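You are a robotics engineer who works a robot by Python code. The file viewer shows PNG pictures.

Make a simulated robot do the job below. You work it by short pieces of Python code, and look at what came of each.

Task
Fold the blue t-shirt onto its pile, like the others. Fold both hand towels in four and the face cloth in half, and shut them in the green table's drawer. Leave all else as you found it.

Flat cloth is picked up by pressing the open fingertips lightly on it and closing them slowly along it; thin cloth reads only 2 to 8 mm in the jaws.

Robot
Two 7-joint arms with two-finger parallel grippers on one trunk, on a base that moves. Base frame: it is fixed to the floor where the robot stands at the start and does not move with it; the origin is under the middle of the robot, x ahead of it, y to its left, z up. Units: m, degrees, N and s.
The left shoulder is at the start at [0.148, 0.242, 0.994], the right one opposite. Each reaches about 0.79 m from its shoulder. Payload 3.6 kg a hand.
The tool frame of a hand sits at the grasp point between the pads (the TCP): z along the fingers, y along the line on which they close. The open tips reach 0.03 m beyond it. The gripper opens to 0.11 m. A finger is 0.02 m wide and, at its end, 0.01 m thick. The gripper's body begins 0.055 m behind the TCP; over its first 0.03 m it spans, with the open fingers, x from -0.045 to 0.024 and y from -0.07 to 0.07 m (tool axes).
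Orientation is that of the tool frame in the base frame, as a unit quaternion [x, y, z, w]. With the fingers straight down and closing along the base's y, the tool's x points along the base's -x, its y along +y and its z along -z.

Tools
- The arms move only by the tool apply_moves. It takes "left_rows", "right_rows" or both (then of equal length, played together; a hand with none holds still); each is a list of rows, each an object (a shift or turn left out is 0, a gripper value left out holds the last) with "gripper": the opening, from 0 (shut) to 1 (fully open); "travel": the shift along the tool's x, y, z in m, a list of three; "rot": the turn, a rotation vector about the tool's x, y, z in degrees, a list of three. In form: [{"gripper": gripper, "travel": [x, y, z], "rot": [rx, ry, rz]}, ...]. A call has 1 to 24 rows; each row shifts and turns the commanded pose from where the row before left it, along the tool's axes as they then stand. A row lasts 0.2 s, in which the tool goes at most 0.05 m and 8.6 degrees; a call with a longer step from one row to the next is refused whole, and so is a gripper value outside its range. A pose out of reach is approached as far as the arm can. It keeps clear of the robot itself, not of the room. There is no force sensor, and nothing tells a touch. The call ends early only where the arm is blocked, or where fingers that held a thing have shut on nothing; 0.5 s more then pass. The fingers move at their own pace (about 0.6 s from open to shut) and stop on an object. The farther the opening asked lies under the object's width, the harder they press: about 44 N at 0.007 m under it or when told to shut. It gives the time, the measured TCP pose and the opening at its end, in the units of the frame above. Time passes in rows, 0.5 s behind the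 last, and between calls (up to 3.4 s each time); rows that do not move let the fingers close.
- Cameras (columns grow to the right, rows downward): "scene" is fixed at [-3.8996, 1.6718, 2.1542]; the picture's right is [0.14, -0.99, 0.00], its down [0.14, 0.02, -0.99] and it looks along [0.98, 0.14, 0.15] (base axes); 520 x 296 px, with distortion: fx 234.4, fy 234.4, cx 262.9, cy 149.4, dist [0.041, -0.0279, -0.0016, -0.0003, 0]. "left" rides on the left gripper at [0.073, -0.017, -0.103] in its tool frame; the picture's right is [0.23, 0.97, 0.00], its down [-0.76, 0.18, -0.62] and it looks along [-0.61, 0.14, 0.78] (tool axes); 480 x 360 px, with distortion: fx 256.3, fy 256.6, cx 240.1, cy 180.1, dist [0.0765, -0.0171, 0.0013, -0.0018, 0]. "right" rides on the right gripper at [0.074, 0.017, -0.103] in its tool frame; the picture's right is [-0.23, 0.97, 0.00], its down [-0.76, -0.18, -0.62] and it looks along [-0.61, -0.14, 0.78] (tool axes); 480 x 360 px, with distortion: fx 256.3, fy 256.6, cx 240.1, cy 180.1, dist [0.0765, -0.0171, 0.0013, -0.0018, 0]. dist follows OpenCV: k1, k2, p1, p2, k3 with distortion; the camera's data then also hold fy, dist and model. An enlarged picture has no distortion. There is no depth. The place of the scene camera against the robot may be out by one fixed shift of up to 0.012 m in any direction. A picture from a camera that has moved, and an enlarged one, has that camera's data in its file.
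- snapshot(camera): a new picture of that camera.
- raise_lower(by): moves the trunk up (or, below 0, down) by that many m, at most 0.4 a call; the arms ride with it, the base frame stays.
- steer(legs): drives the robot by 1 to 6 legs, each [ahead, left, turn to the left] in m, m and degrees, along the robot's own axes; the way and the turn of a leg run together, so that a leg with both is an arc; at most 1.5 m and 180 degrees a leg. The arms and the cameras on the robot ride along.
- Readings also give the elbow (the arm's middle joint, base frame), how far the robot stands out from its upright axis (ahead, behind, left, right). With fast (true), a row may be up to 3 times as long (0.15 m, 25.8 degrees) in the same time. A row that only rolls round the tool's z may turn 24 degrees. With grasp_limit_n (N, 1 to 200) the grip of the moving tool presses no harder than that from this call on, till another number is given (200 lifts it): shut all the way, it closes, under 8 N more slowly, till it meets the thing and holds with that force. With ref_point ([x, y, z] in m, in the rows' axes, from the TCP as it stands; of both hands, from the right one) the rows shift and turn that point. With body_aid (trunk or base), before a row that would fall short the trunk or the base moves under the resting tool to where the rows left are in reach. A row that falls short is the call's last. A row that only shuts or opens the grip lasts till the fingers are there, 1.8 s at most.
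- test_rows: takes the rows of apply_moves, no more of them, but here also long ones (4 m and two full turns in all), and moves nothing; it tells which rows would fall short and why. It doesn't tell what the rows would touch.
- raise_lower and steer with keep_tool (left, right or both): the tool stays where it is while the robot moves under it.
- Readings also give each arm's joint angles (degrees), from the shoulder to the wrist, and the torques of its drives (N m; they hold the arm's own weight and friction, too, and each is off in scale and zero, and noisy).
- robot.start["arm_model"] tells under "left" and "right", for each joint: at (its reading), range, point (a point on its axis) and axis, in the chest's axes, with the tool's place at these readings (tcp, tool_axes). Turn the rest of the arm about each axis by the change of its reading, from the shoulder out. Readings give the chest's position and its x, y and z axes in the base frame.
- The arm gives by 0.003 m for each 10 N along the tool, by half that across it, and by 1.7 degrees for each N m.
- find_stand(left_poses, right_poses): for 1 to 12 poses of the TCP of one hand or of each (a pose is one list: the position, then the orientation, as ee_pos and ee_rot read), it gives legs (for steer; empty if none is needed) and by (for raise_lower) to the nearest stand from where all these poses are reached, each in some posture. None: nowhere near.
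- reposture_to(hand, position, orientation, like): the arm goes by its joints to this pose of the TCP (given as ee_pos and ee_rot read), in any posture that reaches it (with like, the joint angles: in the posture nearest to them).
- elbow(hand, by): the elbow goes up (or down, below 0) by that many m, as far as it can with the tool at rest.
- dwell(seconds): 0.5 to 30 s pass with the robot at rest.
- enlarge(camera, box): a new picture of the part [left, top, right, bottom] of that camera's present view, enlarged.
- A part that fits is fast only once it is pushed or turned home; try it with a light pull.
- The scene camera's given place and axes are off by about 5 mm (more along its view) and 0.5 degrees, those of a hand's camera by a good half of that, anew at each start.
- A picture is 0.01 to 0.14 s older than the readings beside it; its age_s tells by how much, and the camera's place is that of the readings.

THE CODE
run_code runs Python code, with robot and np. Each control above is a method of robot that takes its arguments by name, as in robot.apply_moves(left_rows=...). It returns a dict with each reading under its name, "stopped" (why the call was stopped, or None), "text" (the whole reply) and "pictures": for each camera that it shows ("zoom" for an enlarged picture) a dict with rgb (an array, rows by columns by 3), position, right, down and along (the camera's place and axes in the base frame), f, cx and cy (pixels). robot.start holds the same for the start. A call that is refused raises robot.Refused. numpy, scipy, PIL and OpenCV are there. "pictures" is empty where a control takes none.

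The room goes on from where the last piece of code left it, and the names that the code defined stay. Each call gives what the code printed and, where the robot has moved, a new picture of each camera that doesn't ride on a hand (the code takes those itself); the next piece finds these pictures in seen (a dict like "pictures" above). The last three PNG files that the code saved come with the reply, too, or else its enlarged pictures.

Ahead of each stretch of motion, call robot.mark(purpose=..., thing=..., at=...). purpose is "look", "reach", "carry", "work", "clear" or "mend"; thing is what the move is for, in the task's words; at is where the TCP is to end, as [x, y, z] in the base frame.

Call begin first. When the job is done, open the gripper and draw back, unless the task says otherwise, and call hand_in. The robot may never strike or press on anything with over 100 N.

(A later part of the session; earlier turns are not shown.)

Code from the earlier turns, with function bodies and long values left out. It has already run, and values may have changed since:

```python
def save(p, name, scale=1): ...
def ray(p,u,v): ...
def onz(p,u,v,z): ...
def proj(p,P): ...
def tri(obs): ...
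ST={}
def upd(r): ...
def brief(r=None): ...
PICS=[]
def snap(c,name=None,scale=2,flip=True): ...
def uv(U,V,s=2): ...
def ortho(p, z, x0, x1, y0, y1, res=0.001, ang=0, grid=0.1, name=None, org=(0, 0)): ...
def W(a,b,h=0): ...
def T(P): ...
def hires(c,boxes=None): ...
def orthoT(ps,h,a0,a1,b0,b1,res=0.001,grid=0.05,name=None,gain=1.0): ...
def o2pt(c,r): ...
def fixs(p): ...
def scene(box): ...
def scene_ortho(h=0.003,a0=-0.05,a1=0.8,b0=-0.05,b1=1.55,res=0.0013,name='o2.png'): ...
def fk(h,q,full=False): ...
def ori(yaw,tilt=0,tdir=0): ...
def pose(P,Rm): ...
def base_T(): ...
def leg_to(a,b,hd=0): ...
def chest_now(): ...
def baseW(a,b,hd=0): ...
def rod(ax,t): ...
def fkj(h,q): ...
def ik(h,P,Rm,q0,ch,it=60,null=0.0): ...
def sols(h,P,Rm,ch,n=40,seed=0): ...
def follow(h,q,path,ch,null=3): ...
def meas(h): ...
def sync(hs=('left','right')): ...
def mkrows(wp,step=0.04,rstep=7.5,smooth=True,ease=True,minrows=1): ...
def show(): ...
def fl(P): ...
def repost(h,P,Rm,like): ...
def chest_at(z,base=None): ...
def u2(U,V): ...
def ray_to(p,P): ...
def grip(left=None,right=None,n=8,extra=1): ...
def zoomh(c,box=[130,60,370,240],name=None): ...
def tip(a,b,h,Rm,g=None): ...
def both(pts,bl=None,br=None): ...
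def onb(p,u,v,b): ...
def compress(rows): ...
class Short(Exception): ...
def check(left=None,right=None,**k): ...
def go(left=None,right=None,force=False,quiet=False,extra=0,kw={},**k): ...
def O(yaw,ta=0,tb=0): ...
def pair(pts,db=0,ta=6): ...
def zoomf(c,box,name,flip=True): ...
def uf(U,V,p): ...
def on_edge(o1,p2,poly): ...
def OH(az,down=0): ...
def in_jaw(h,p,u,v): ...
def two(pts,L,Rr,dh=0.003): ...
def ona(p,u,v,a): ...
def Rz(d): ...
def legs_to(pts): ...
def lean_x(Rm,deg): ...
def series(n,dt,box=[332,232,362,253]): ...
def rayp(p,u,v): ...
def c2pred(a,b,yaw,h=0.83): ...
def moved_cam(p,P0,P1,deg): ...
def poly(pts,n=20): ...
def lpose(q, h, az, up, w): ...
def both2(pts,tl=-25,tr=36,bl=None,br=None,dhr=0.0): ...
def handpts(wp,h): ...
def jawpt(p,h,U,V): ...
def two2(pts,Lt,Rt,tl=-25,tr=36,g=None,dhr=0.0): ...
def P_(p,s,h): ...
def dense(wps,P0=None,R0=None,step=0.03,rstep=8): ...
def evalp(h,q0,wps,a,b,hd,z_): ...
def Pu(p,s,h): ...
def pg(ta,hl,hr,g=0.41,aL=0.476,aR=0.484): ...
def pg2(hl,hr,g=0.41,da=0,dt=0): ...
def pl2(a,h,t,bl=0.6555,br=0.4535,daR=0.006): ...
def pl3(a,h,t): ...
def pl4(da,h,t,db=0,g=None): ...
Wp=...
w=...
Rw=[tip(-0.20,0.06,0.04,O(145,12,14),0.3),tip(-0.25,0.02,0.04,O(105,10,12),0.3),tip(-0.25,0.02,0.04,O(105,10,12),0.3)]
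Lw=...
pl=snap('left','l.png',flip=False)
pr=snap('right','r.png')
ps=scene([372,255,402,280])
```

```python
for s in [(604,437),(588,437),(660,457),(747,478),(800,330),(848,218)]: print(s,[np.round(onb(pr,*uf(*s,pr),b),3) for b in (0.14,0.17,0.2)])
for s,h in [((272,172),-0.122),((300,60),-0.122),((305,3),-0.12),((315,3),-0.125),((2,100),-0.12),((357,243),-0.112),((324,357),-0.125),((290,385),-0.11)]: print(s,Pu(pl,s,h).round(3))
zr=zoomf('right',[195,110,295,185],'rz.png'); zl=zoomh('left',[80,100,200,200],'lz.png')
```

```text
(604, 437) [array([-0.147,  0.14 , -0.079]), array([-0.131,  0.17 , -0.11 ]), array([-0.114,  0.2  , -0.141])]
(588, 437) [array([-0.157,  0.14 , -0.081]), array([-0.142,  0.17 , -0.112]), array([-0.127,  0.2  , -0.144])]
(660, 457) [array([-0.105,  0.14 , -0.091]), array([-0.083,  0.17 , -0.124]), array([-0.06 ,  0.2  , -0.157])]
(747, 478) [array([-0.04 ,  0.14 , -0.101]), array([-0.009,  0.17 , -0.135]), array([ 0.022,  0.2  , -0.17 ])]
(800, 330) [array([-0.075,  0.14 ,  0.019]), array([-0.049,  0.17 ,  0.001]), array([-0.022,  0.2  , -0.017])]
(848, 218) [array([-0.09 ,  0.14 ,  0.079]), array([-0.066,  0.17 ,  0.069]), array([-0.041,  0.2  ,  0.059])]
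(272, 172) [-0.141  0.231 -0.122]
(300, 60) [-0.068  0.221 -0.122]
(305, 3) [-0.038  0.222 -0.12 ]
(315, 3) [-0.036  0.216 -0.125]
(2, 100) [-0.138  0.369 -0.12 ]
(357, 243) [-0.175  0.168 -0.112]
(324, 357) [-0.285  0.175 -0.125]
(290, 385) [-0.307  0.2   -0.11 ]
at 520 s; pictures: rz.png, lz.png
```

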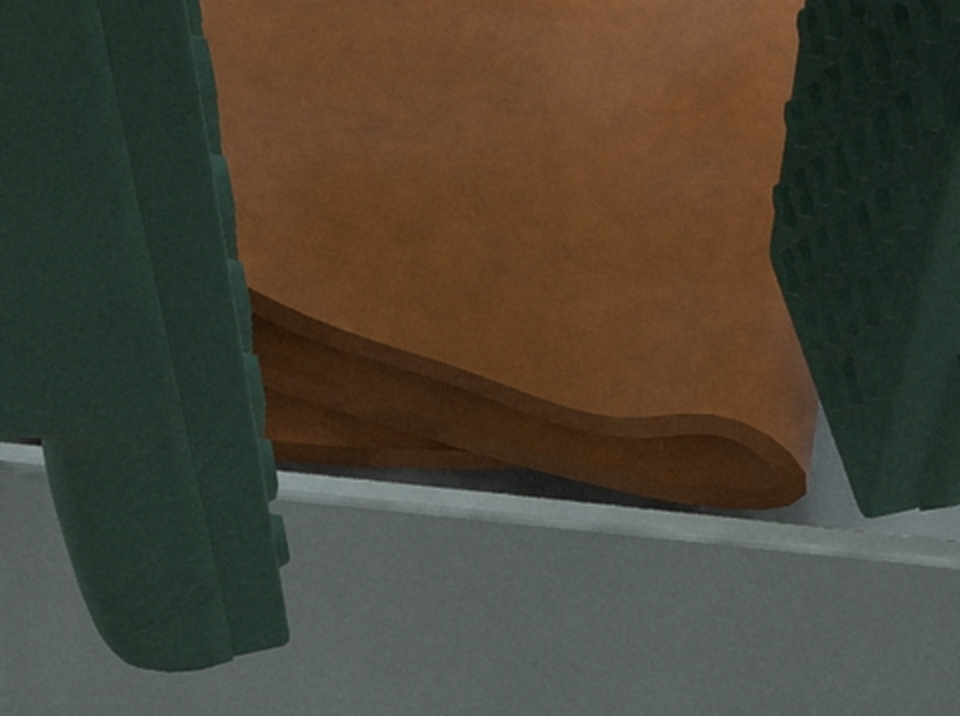

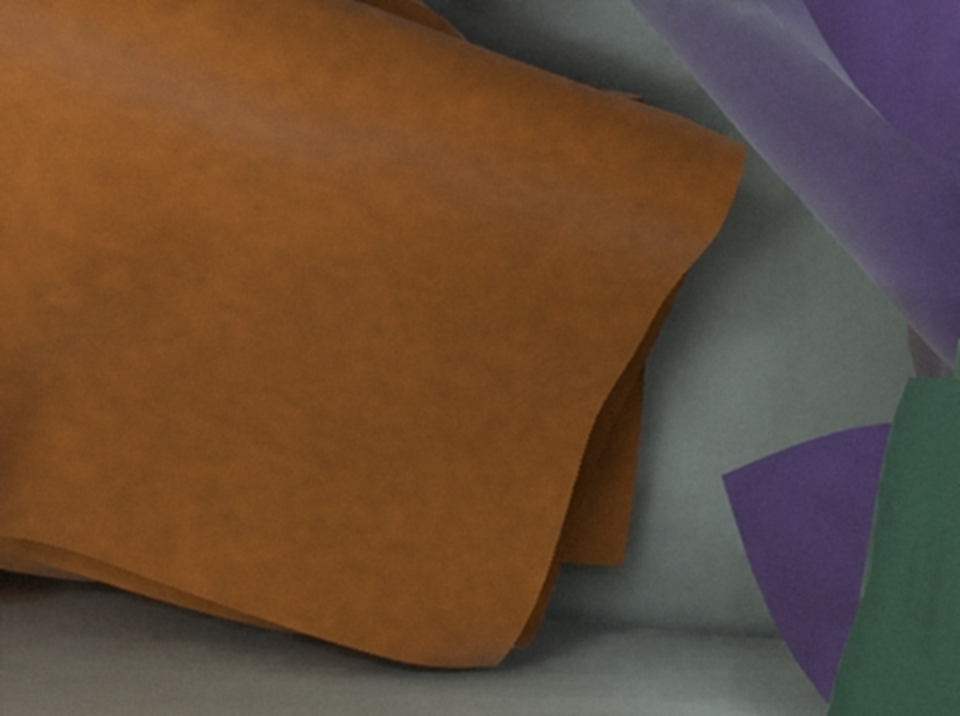

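```python
Pp=[tip(a,b,h,O(y,ta,tb),None) for a,b,h,y,ta,tb in [(-0.092,0.19,0.125,-177,13,-15),(-0.088,0.25,0.105,-178,13,-16),(-0.086,0.30,0.07,-179,12,-17),(-0.083,0.35,0.025,-180,12,-18),(-0.08,0.39,-0.025,-180,11,-18),(-0.077,0.42,-0.066,-180,11,-17)]]
print(handpts(tip(-0.075,0.444,-0.105,O(-180,11,-13),None),'left'))
go(left=Pp,step=0.022)
pl=snap('left','l.png',flip=False); pr=snap('right','r.png')
ps=scene([372,263,402,286]); save(ps,'s.png',2)
```

```text
{'cam': array([-0.028,  0.493,  0.032]), 'body_minh': np.float64(-0.048), 'body_b': (np.float64(0.393), np.float64(0.539))}
 left: T=[-0.0822  0.4279 -0.0367] cmd-meas=[-0.4905  0.6616 -1.138 ] mm, rot err 0.3 w=0.0083 q=[84.1, 31.6, -102.0, 87.7, -122.0, 56.3, 47.5] tq=[21.39, -0.22, 7.44, 1.07]
 right: T=[-0.2548  0.0149  0.0684] cmd-meas=[-0.3702 -1.0108  0.4986] mm, rot err 0.2 w=0.0328 q=[76.5, 83.9, -85.1, 135.3, -127.9, 73.2, 109.5] tq=[6.26, 4.28, 7.61, 1.91]
 t 524.6 base [-0.6327  0.3124  0.6   ] chest 1.1273
pic 125 left [0.382  0.2896 0.8461]
pic 126 right [ 0.2865 -0.312   0.9296]
at 525 s; pictures: scene, l.png, r.png, s.png
```

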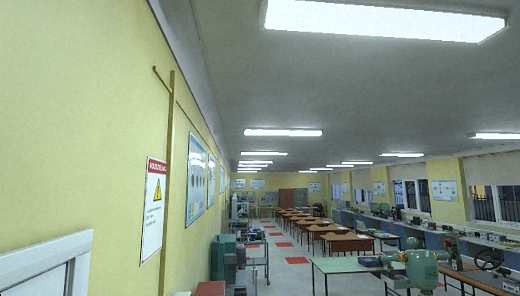

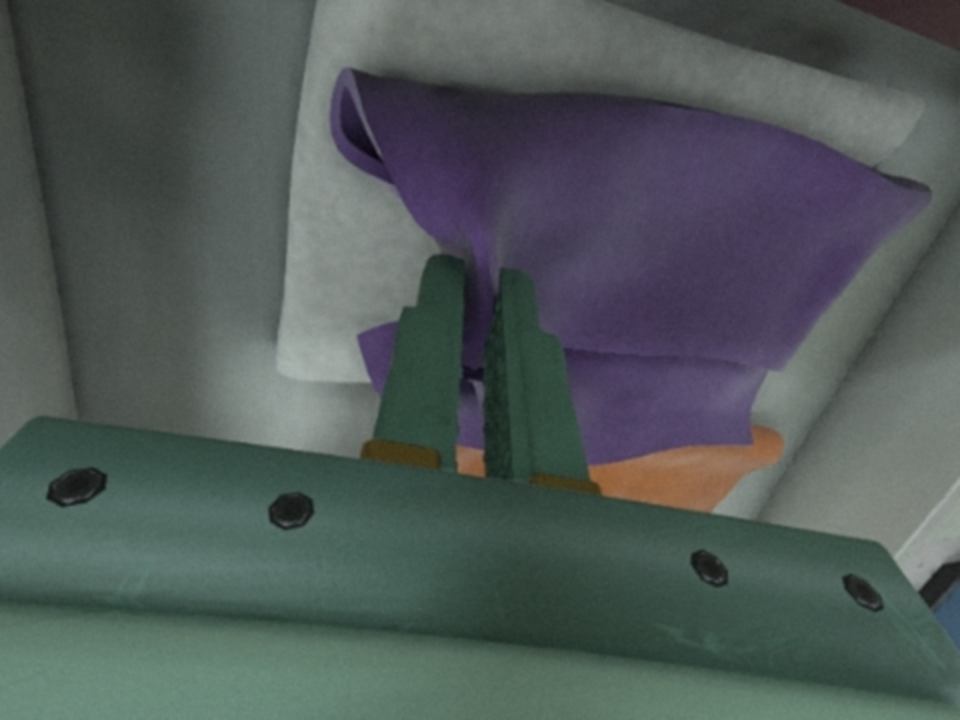

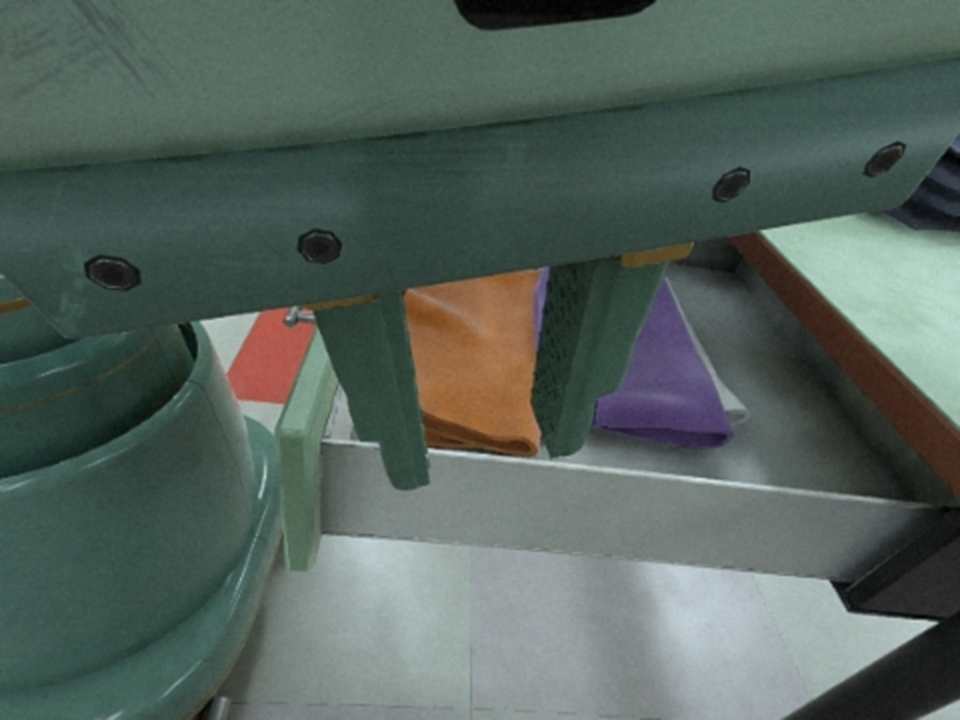

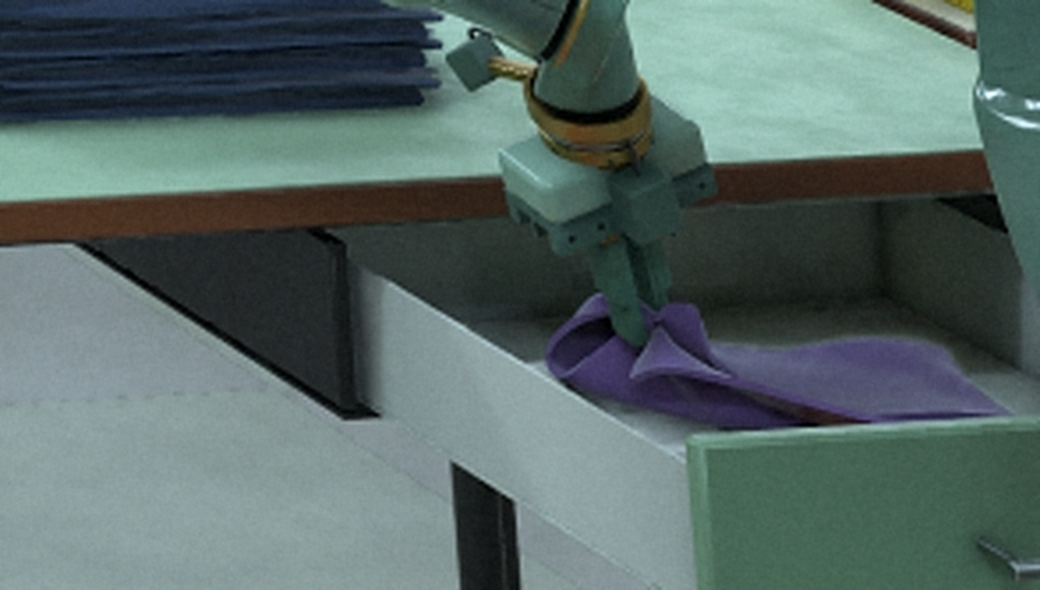

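```python
for s,h in [((778,371),-0.112),((752,443),-0.115),((930,192),-0.115),((600,352),-0.10),((600,463),-0.112),((922,103),-0.112),((278,372),-0.11),((780,440),-0.112),((690,108),-0.105)]: print(s,Pu(pl,s,h).round(3))
for s,h in [((597,402),-0.112),((732,436),-0.115),((745,415),-0.115)]: print('R',s,P_(pr,s,h).round(3))
zl=zoomh('left',[270,60,480,260],'lz.png'); zr=zoomf('right',[95,115,225,235],'rz.png')
```

```text
(778, 371) [-0.131  0.205 -0.112]
(752, 443) [-0.185  0.188 -0.115]
(930, 192) [-0.027  0.168 -0.115]
(600, 352) [-0.117  0.339 -0.1  ]
(600, 463) [-0.193  0.303 -0.112]
(922, 103) [ 0.005  0.212 -0.112]
(278, 372) [-0.137  0.471 -0.11 ]
(780, 440) [-0.181  0.17  -0.112]
(690, 108) [-0.019  0.336 -0.105]
R (597, 402) [-0.128  0.209 -0.112]
R (732, 436) [-0.022  0.193 -0.115]
R (745, 415) [ 0.     0.219 -0.115]
at 525 s; pictures: lz.png, rz.png
```

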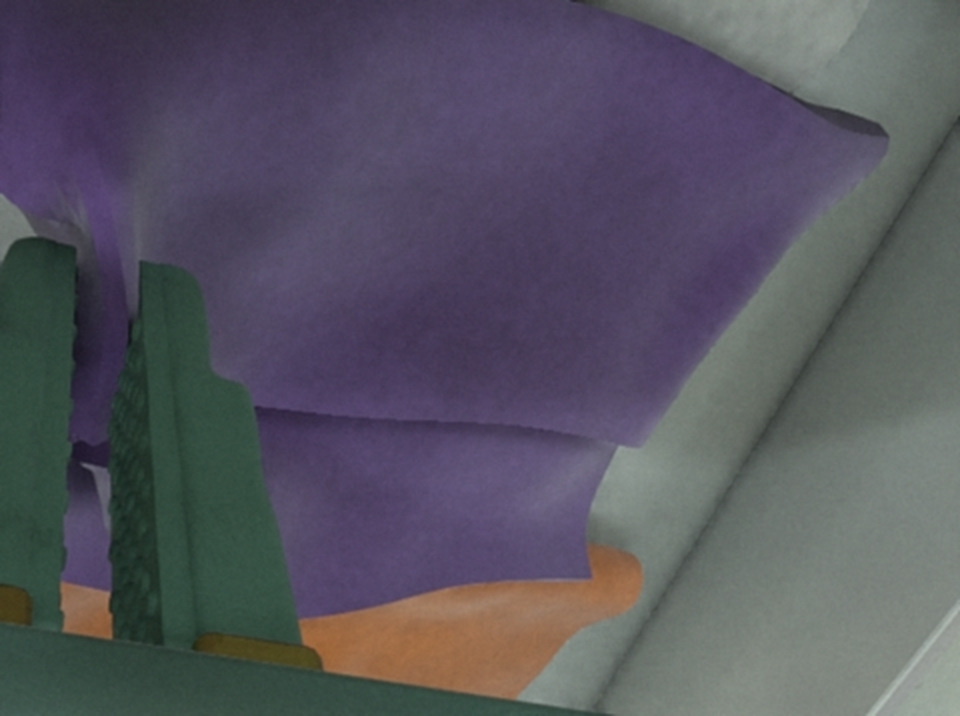

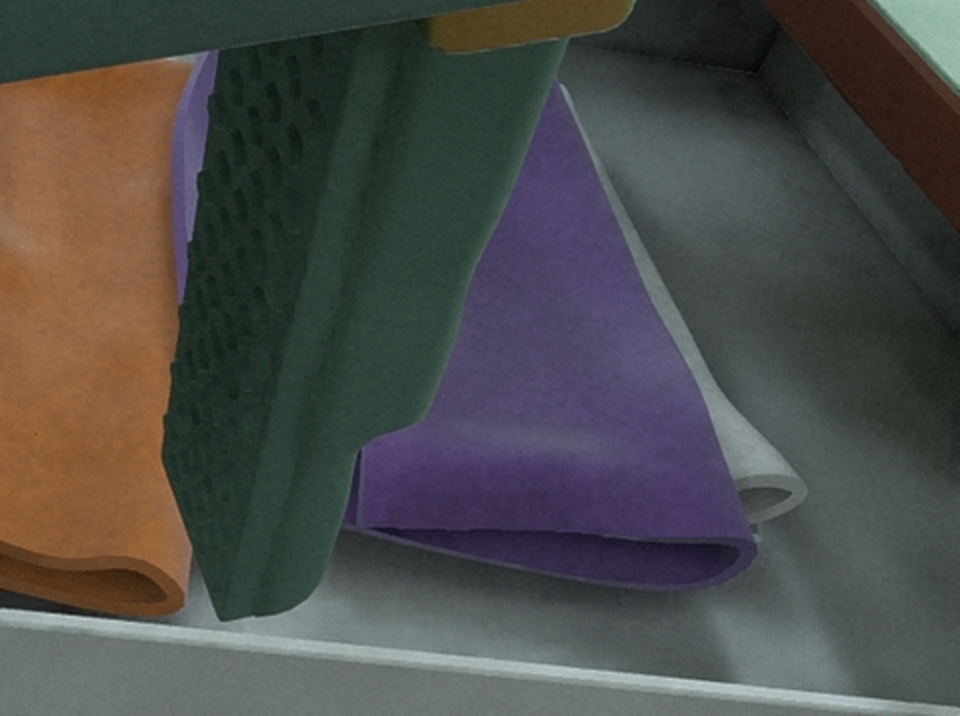

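```python
qL=np.array(ST['left_joint angles'])
seq=[(-0.09,0.02,0.22,-180,10,-20),(-0.088,0.02,0.0,-180,10,-22),(-0.085,0.12,-0.005,-180,10,-25),(-0.08,0.28,-0.05,-180,10,-25),(-0.076,0.39,-0.08,-180,11,-20),(-0.074,0.447,-0.104,-180,11,-13)]
Pq=[tip(a,b,h,O(y,ta,tb),None) for a,b,h,y,ta,tb in seq]
for s in [(-0.633,0.312,0,1.127),(-0.633,0.312,-12,1.127),(-0.633,0.312,-18,1.127),(-0.633,0.22,0,1.127),(-0.633,0.18,0,1.127)]:
    print(s,evalp('left',qL,dense(Pq),*s))
```

```text
(-0.633, 0.312, 0, 1.127) maxerr 0.336 qmin [  77.  -18. -105.   45. -141.   51.   46.] qmax [ 103.   31.  -85.   85. -118.   75.   92.]
(-0.633, 0.312, -12, 1.127) maxerr 0.000 qmin [  78.  -16. -105.   42. -130.   49.   54.] qmax [ 109.   51.  -92.   98. -111.   83.   76.]
(-0.633, 0.312, -18, 1.127) maxerr 0.000 qmin [  73.   -4. -105.   57. -133.   49.   57.] qmax [ 109.   60.  -92.  103. -114.   83.   82.]
(-0.633, 0.22, 0, 1.127) maxerr 0.000 qmin [  79.  -16. -103.   51. -117.   50.   31.] qmax [ 109.   43.  -91.   88. -109.   82.   61.]
(-0.633, 0.18, 0, 1.127) maxerr 0.000 qmin [  78.   -7. -103.   63. -117.   50.   24.] qmax [ 109.   47.  -91.   89. -110.   82.   61.]
at 525 s; pictures: none, as the robot has not moved
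```

```python
robot.mark(purpose='mend',thing='face cloth',at=W(-0.088,0.02,0.03).tolist())
up=[tip(-0.083,0.36,0.02,O(-180,11,-17),None),tip(-0.09,0.28,0.11,O(-180,10,-16),None),tip(-0.09,0.235,0.23,O(-172,10,-16),None)]
go(left=up,step=0.03,quiet=True)
r=robot.steer(legs=[[0,0,-15.6]]); upd(r); print(r['stopped']); sync(); show()
Pq=[tip(-0.095,0.015,0.20,O(-180,10,-20),None),tip(-0.09,0.015,0.08,O(-180,10,-22),None),tip(-0.088,0.02,0.005,O(-180,10,-22),None)]
print(check(left=Pq))
pl=snap('left','l.png',flip=False); pr=snap('right','r.png')
```

```text
None
 left: T=[-0.1356  0.0981  0.2592] cmd-meas=[0. 0. 0.] mm, rot err 0.0 w=0.0082 q=[114.8, 5.7, -90.1, 80.0, -109.8, 90.0, 57.8] tq=[21.64, 0.75, 8.15, -1.84]
 right: T=[-0.3518 -0.0771  0.0683] cmd-meas=[0. 0. 0.] mm, rot err 0.0 w=0.0328 q=[76.4, 83.9, -85.1, 135.2, -127.9, 73.1, 109.5] tq=[6.44, 3.33, 7.85, 2.08]
 t 529.1 base [ -0.6277   0.311  -15.4   ] chest 1.1276
every row is in reach
pic 127 left [ 0.4252 -0.0494  1.1389]
pic 128 right [ 0.1889 -0.4232  0.9295]
at 530 s; pictures: scene, l.png, r.png
```

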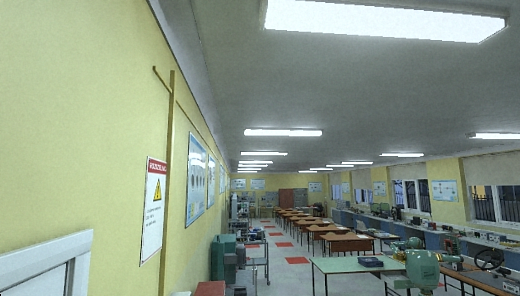

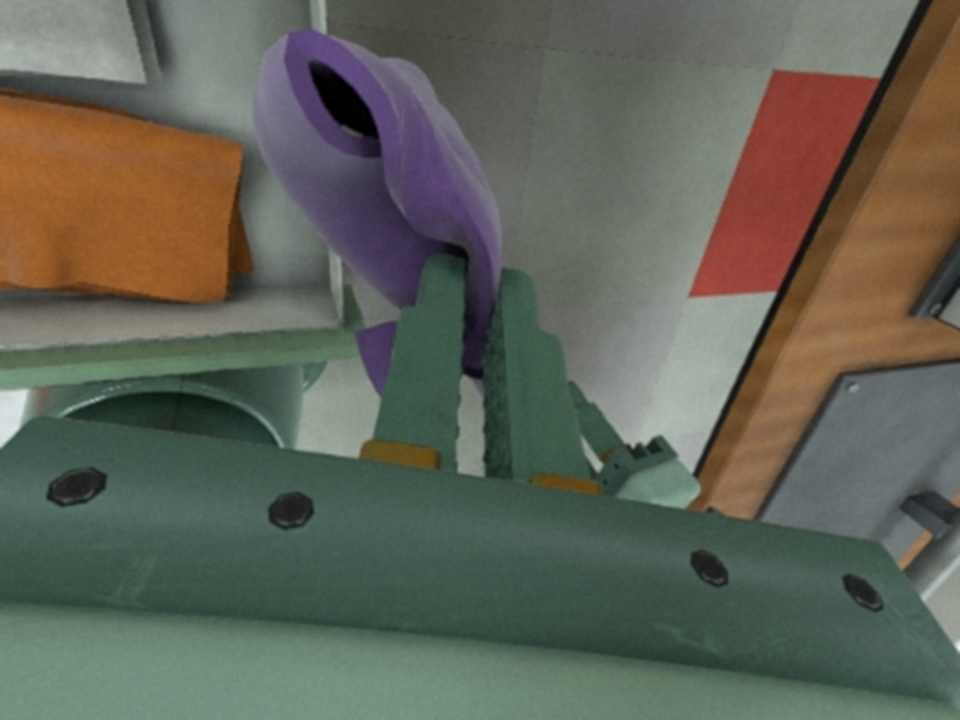

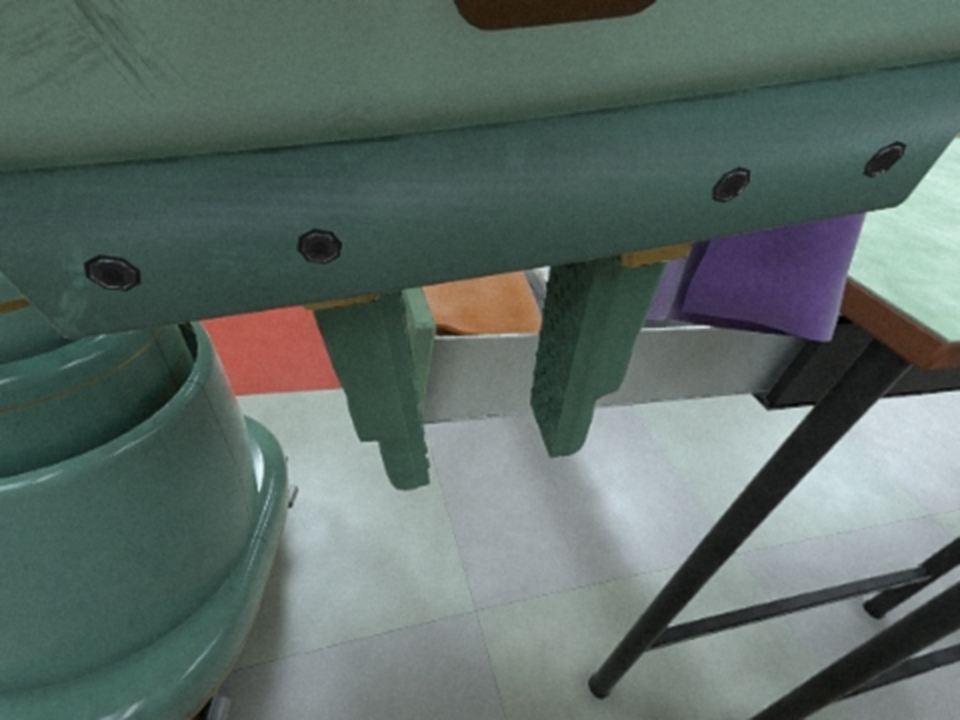

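```python
go(left=Pq,step=0.03,extra=3)
pl=snap('left','l.png',flip=False); pr=snap('right','r.png')
zr=zoomf('right',[10,40,230,260],'rz.png')
```

```text
left: T=[-0.0933  0.031   0.0319] cmd-meas=[0.1269 0.0228 0.4929] mm, rot err 0.2 w=0.0082 q=[88.6, -9.3, -97.9, 51.4, -120.8, 63.5, 65.5] tq=[23.67, -1.83, 5.86, 0.76]
 right: T=[-0.3515 -0.0773  0.0682] cmd-meas=[-0.2418  0.2675  0.1   ] mm, rot err 0.2 w=0.0328 q=[76.5, 83.9, -85.1, 135.2, -128.0, 73.1, 109.5] tq=[6.1, 3.87, 8.11, 1.48]
 t 536.0 base [ -0.6277   0.3109 -15.3   ] chest 1.1274
pic 129 left [ 0.4683 -0.0894  0.9097]
pic 130 right [ 0.189  -0.4231  0.9294]
at 537 s; pictures: scene, l.png, r.png, rz.png
```

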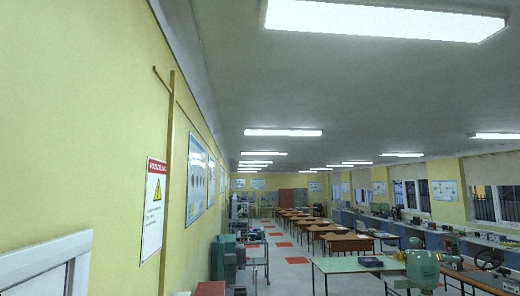

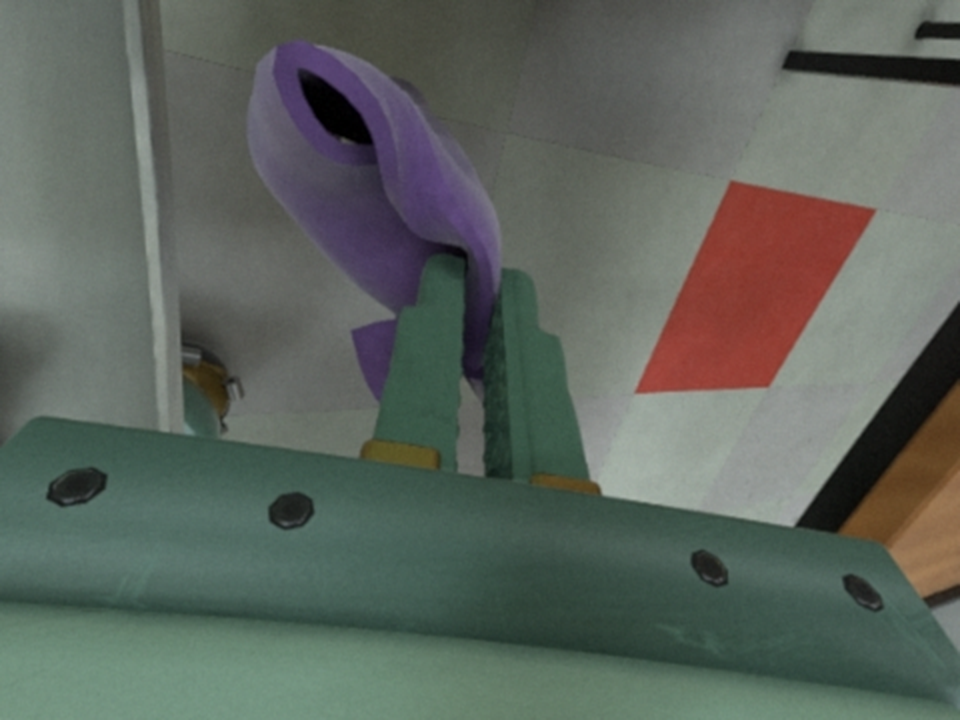

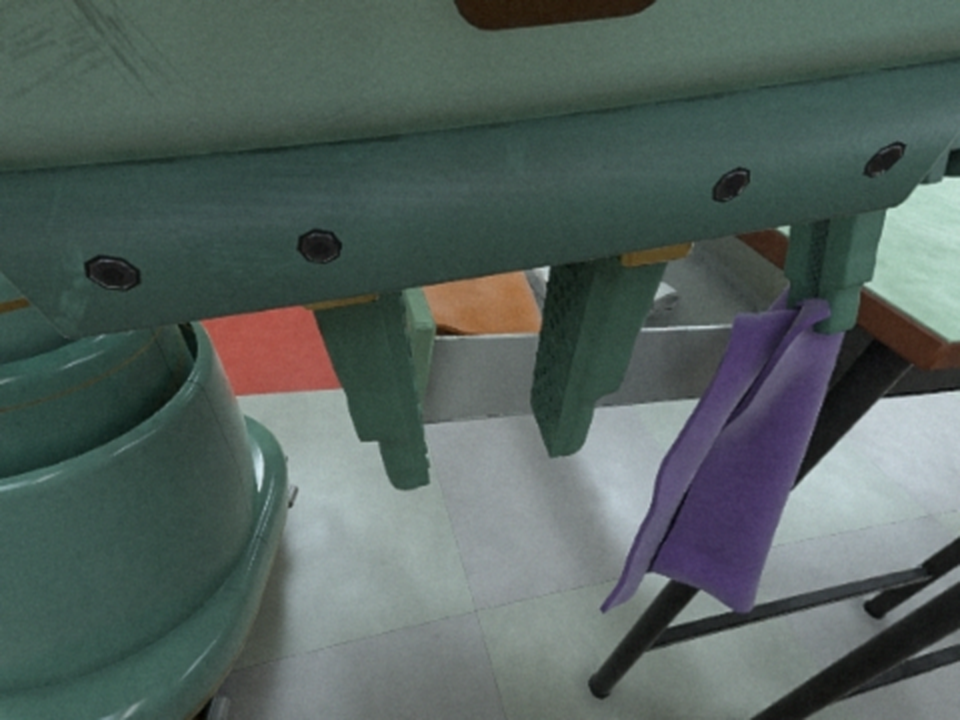

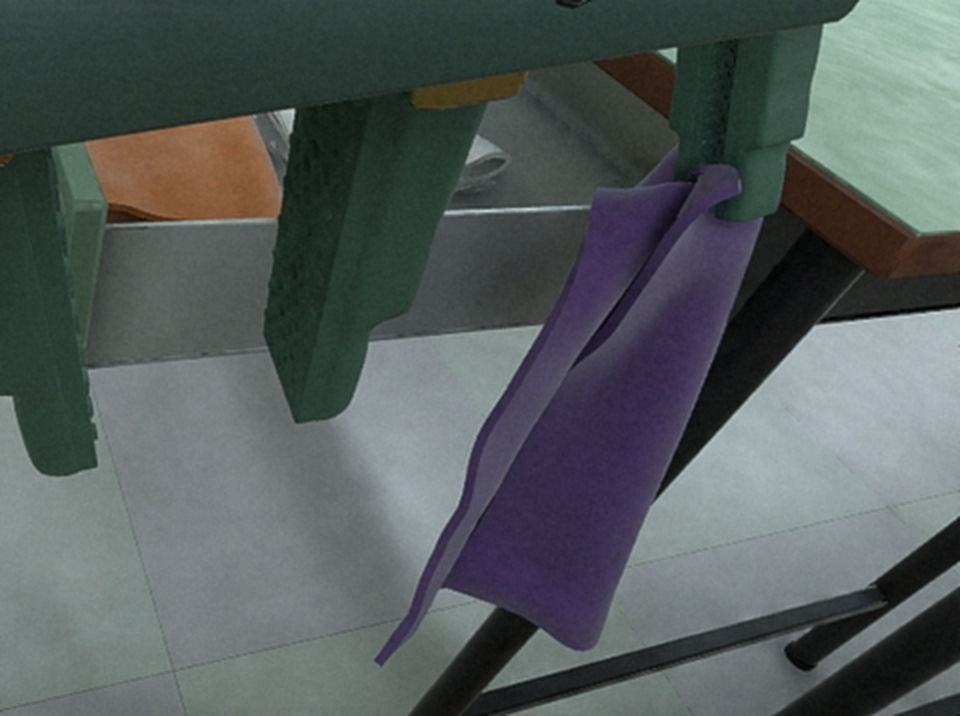

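```python
Pq=[tip(a,b,h,O(y,ta,tb),None) for a,b,h,y,ta,tb in [(-0.085,0.11,0.0,-180,10,-26),(-0.082,0.20,-0.03,-180,10,-28),(-0.08,0.29,-0.05,-180,10,-26),(-0.077,0.38,-0.068,-180,11,-21),(-0.075,0.435,-0.075,-180,11,-16)]]
go(left=Pq,step=0.022)
pl=snap('left','l.png',flip=False); pr=snap('right','r.png')
```

```text
left: T=[-0.081   0.444  -0.0461] cmd-meas=[ 0.3235 -0.9322 -0.592 ] mm, rot err 0.3 w=0.0082 q=[84.1, 57.6, -107.1, 103.5, -128.2, 50.1, 59.8] tq=[15.85, 1.31, 6.89, 1.48]
 right: T=[-0.3517 -0.0771  0.0683] cmd-meas=[-0.0969  0.0245  0.    ] mm, rot err 0.2 w=0.0328 q=[76.6, 84.0, -85.1, 135.4, -127.9, 73.3, 109.5] tq=[5.92, 4.19, 8.16, 1.97]
 t 544.6 base [ -0.6277   0.3109 -15.3   ] chest 1.1267
pic 131 left [0.3798 0.3031 0.8379]
pic 132 right [ 0.1889 -0.423   0.9295]
at 545 s; pictures: scene, l.png, r.png
```

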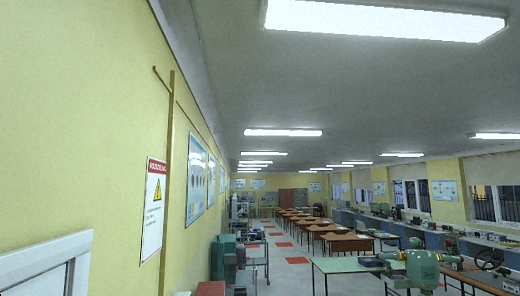

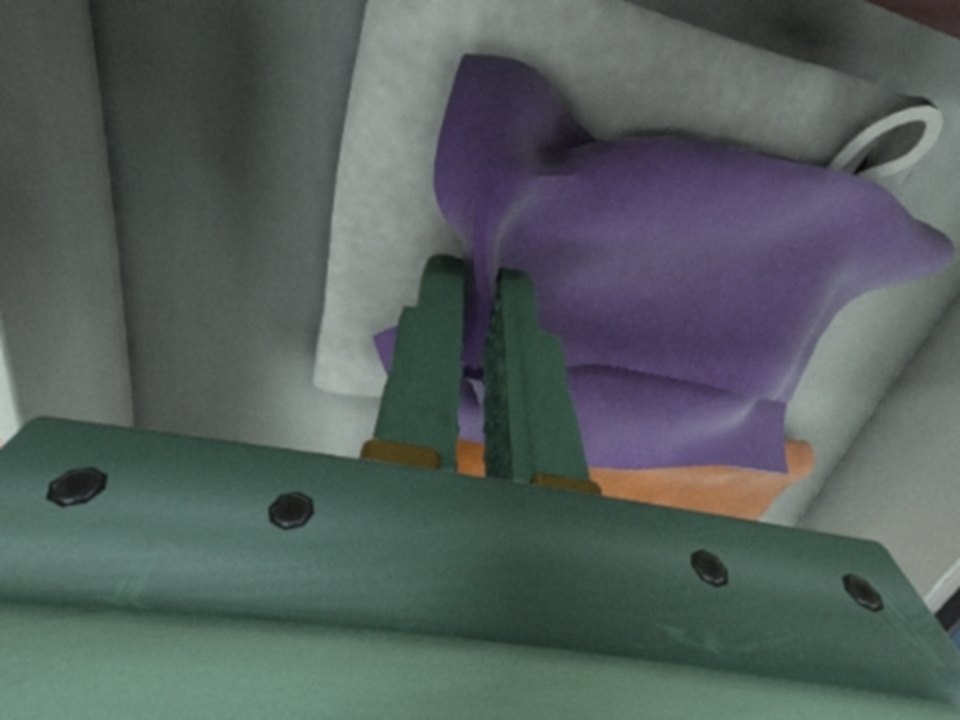

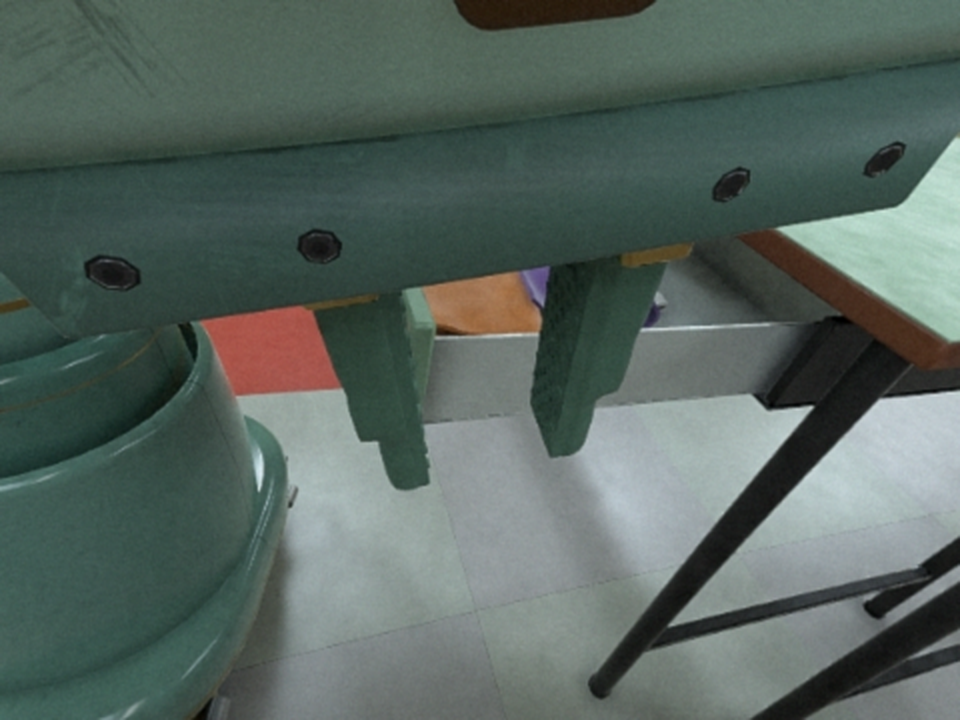

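```python
up=[tip(-0.08,0.39,0.0,O(-180,11,-17),None),tip(-0.085,0.30,0.085,O(-180,10,-16),None),tip(-0.09,0.25,0.16,O(-180,10,-14),None),tip(-0.09,0.25,0.22,O(-180,10,-10),None),tip(-0.10,0.42,0.27,O(-185,14,-5),None)]
go(left=up,step=0.03,extra=2)
pl=snap('left','l.png',flip=False)
ps=scene([372,263,402,286]); save(ps,'s.png',2)
zl=zoomh('left',[230,0,430,150],'lz.png')
```

```text
left: T=[-0.1081  0.4222  0.2991] cmd-meas=[ 0.8711  0.3113 -0.1019] mm, rot err 0.1 w=0.0082 q=[133.7, 55.7, -101.5, 117.8, -113.3, 105.4, 38.7] tq=[15.97, -3.8, 7.09, -4.1]
 right: T=[-0.3516 -0.0771  0.0683] cmd-meas=[-0.1939  0.0491  0.    ] mm, rot err 0.2 w=0.0328 q=[76.5, 83.9, -85.1, 135.3, -128.0, 73.2, 109.5] tq=[6.3, 3.79, 7.83, 1.72]
 t 549.2 base [ -0.6277   0.3109 -15.3   ] chest 1.1275
pic 133 left [0.3605 0.2481 1.1937]
at 550 s; pictures: scene, l.png, s.png, lz.png
```

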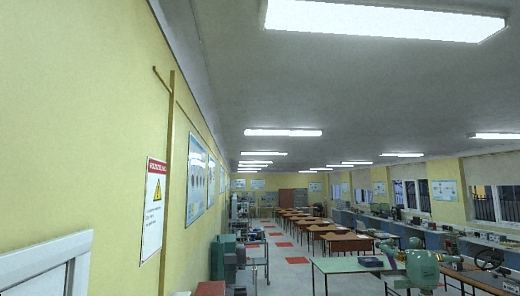

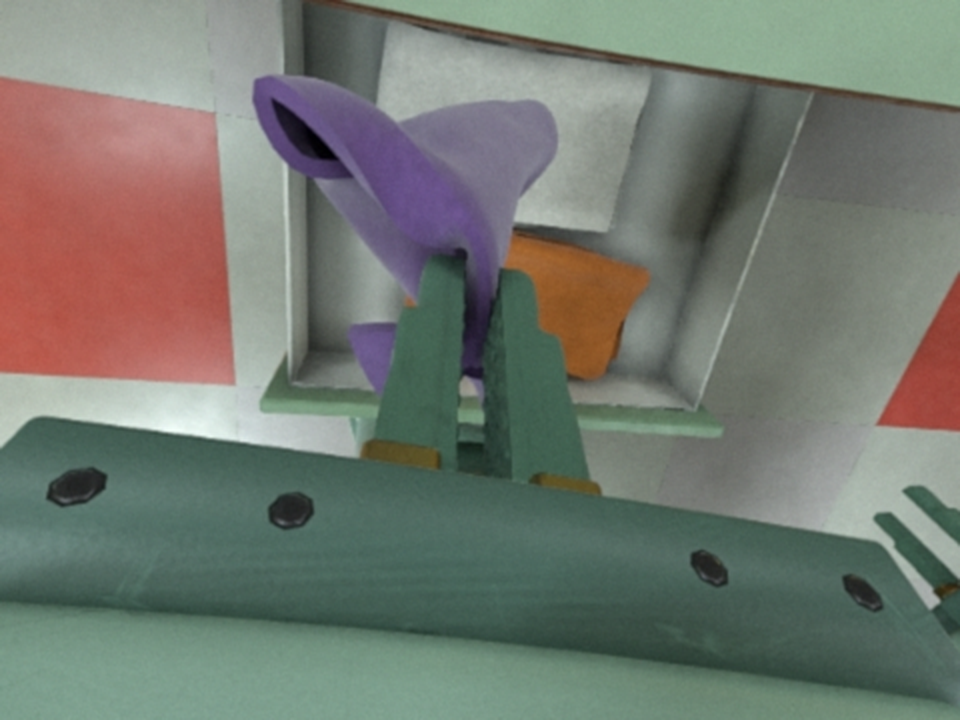

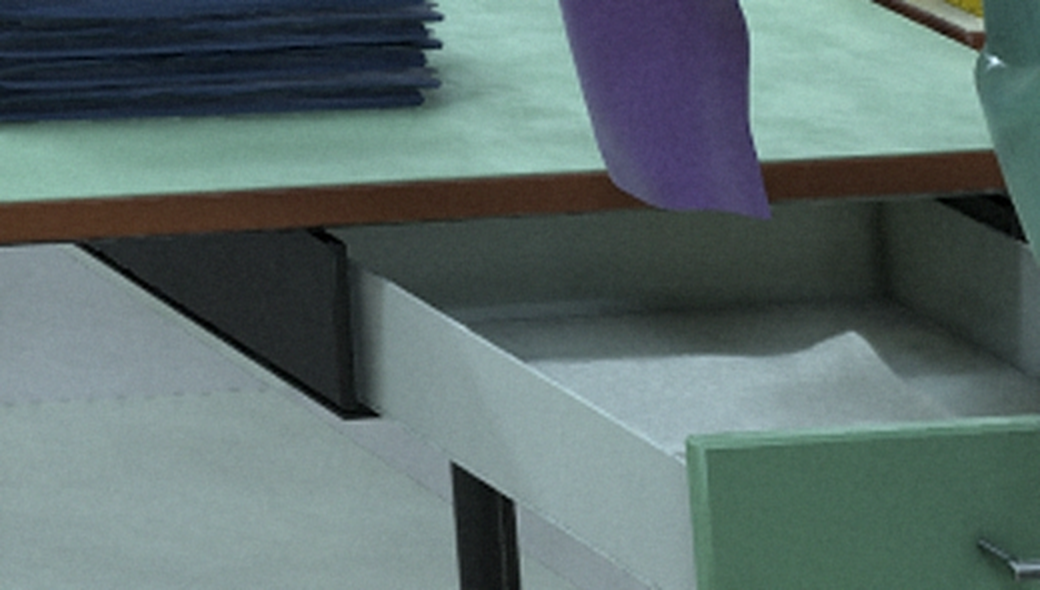

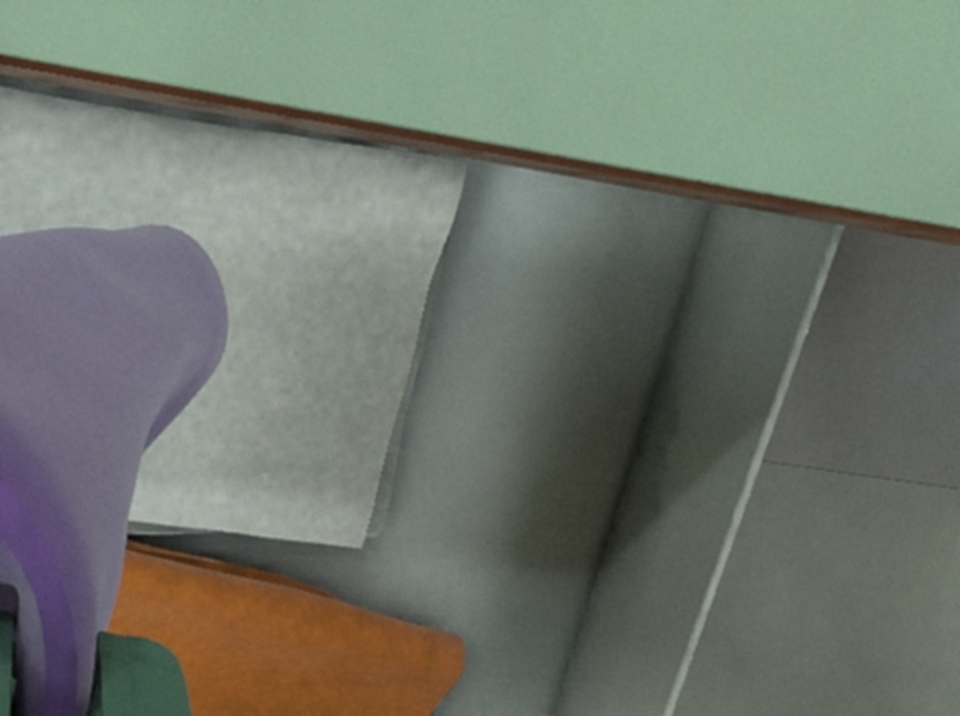

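```python
robot.mark(purpose='look',thing='orange hand towel',at=W(-0.25,0.09,-0.01).tolist())
w=[tip(-0.255,0.085,-0.012,O(92,0,8),0.8)]
print(handpts(w[0],'right'),check(right=w))
go(right=w,step=0.035)
pr=snap('right','r.png')
zr=zoomf('right',[150,70,330,205],'rz.png')
```

```text
{'cam': array([-0.269, -0.007,  0.109]), 'body_minh': np.float64(0.068), 'body_b': (np.float64(0.043), np.float64(0.12))} every row is in reach
 left: T=[-0.1082  0.4221  0.2991] cmd-meas=[ 0.8956  0.4082 -0.1019] mm, rot err 0.2 w=0.0082 q=[134.9, 55.6, -102.9, 117.8, -112.4, 104.4, 39.1] tq=[14.98, -2.93, 7.5, -3.94]
 right: T=[-0.2546  0.0812  0.0179] cmd-meas=[-0.4474 -0.4006 -0.192 ] mm, rot err 0.1 w=0.0878 q=[79.2, 39.8, -89.6, 113.7, -135.1, 92.3, 119.4] tq=[11.65, 1.25, 8.79, 2.31]
 t 552.3 base [ -0.6277   0.3109 -15.3   ] chest 1.1278
pic 134 right [ 0.2694 -0.2399  0.887 ]
at 553 s; pictures: scene, r.png, rz.png
```

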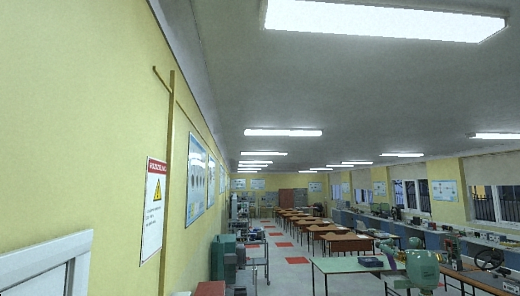

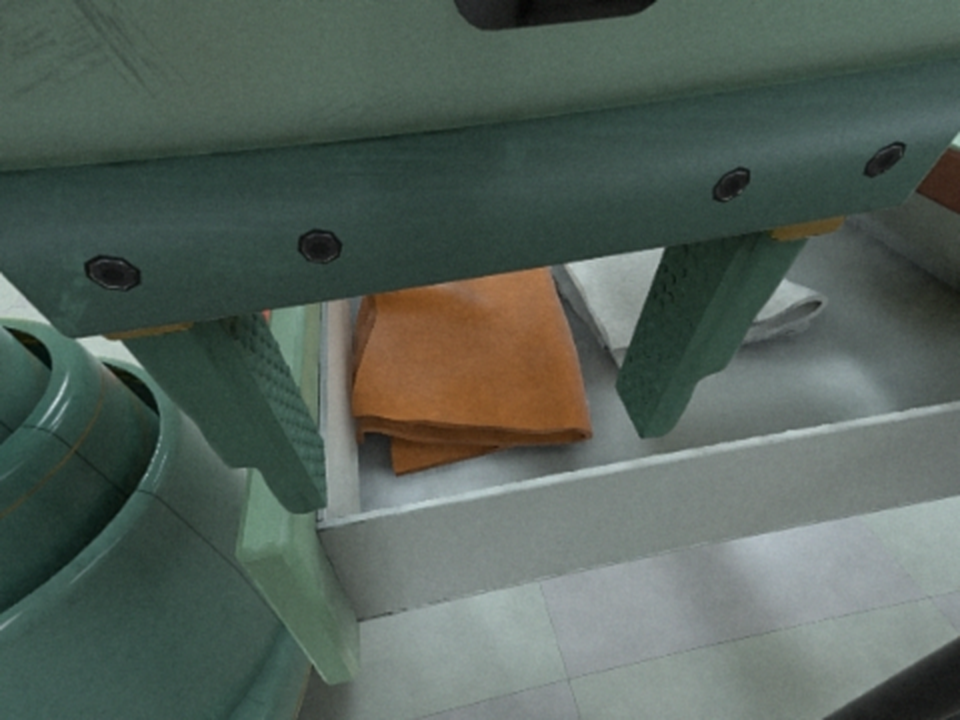

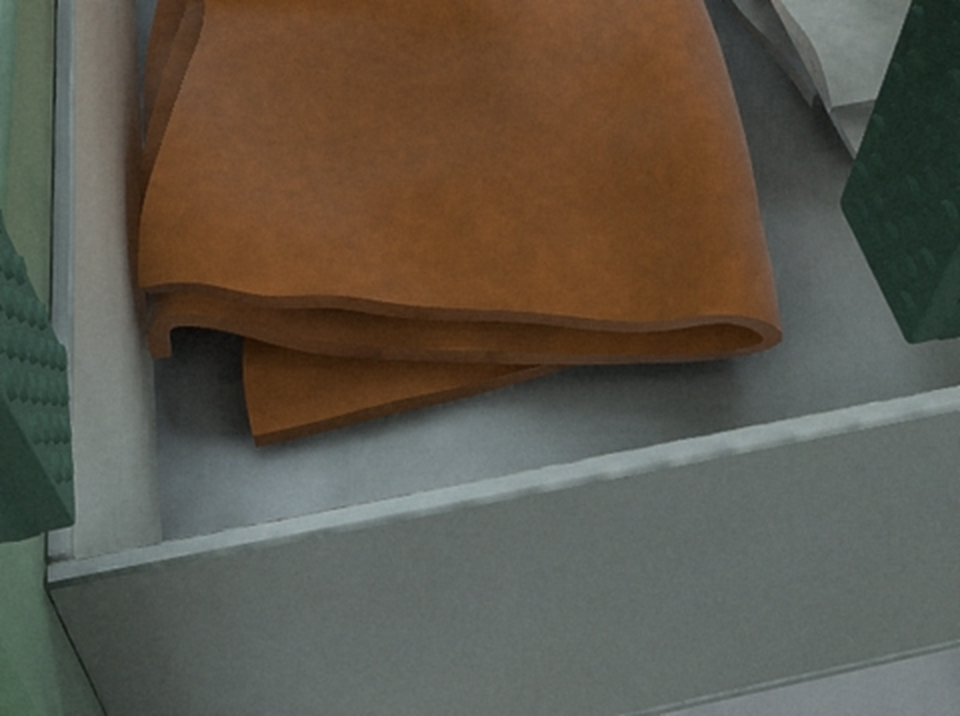

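```python
p123=PICS[123]
print('stray',[ (T(x[0]).round(3),np.round(x[1],4)) for x in [tri([(pr,*uf(395,473,pr)),(p123,*u2(324,357))])]])
print('top',[ (T(x[0]).round(3),np.round(x[1],4)) for x in [tri([(pr,*uf(353,414,pr)),(p123,*u2(290,385))])]])
print('far',[ (T(x[0]).round(3),np.round(x[1],4)) for x in [tri([(pr,*uf(591,434,pr)),(p123,*u2(357,243))])]])
for s,h in [((360,443),-0.125),((497,448),-0.132),((392,438),-0.132)]: print(s,P_(pr,s,h).round(3))
```

```text
stray [(array([-0.293,  0.172, -0.143]), array([0.0024, 0.0024]))]
top [(array([-0.311,  0.199, -0.118]), array([0.0014, 0.0014]))]
far [(array([-0.178,  0.164, -0.129]), array([0.0022, 0.0022]))]
(360, 443) [-0.307  0.181 -0.125]
(497, 448) [-0.231  0.166 -0.132]
(392, 438) [-0.29   0.186 -0.132]
at 553 s; pictures: none, as the robot has not moved
```

```python
robot.mark(purpose='mend',thing='face cloth',at=W(0.18,1.17,0.02).tolist())
go(right=[tip(-0.25,0.05,0.08,O(120,5,6),0.41),tip(-0.24,0.0,0.17,O(165,8,3),0.41)],step=0.04,quiet=True)
legs=legs_to([(-0.62,0.84,0),(-0.352,1.07,0)]); print(legs)
r=robot.steer(legs=legs); upd(r); print(r['stopped']); sync(); show()
pl=snap('left','l.png',flip=False); pr=snap('right','r.png',flip=False)
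```

```text
[[-0.06297456253154163, 0.5269997998660944, 15.299999999999999], [0.26799999999999996, 0.23000000000000004, 0.0]]
None
 left: T=[0.1284 1.3127 0.2992] cmd-meas=[0. 0. 0.] mm, rot err 0.0 w=0.0083 q=[134.8, 55.6, -102.9, 117.7, -112.5, 104.4, 39.0] tq=[15.27, -3.46, 7.32, -3.73]
 right: T=[0.1079 0.8679 0.1999] cmd-meas=[0. 0. 0.] mm, rot err 0.0 w=0.0448 q=[110.5, 53.4, -91.8, 121.7, -119.2, 101.7, 36.6] tq=[11.32, -0.36, 9.19, -0.62]
 t 563.4 base [-0.3466  1.0718  0.    ] chest 1.1278
pic 135 left [0.3619 1.1789 1.1938]
pic 136 right [0.486  0.6895 1.0867]
at 564 s; pictures: scene, l.png, r.png
```

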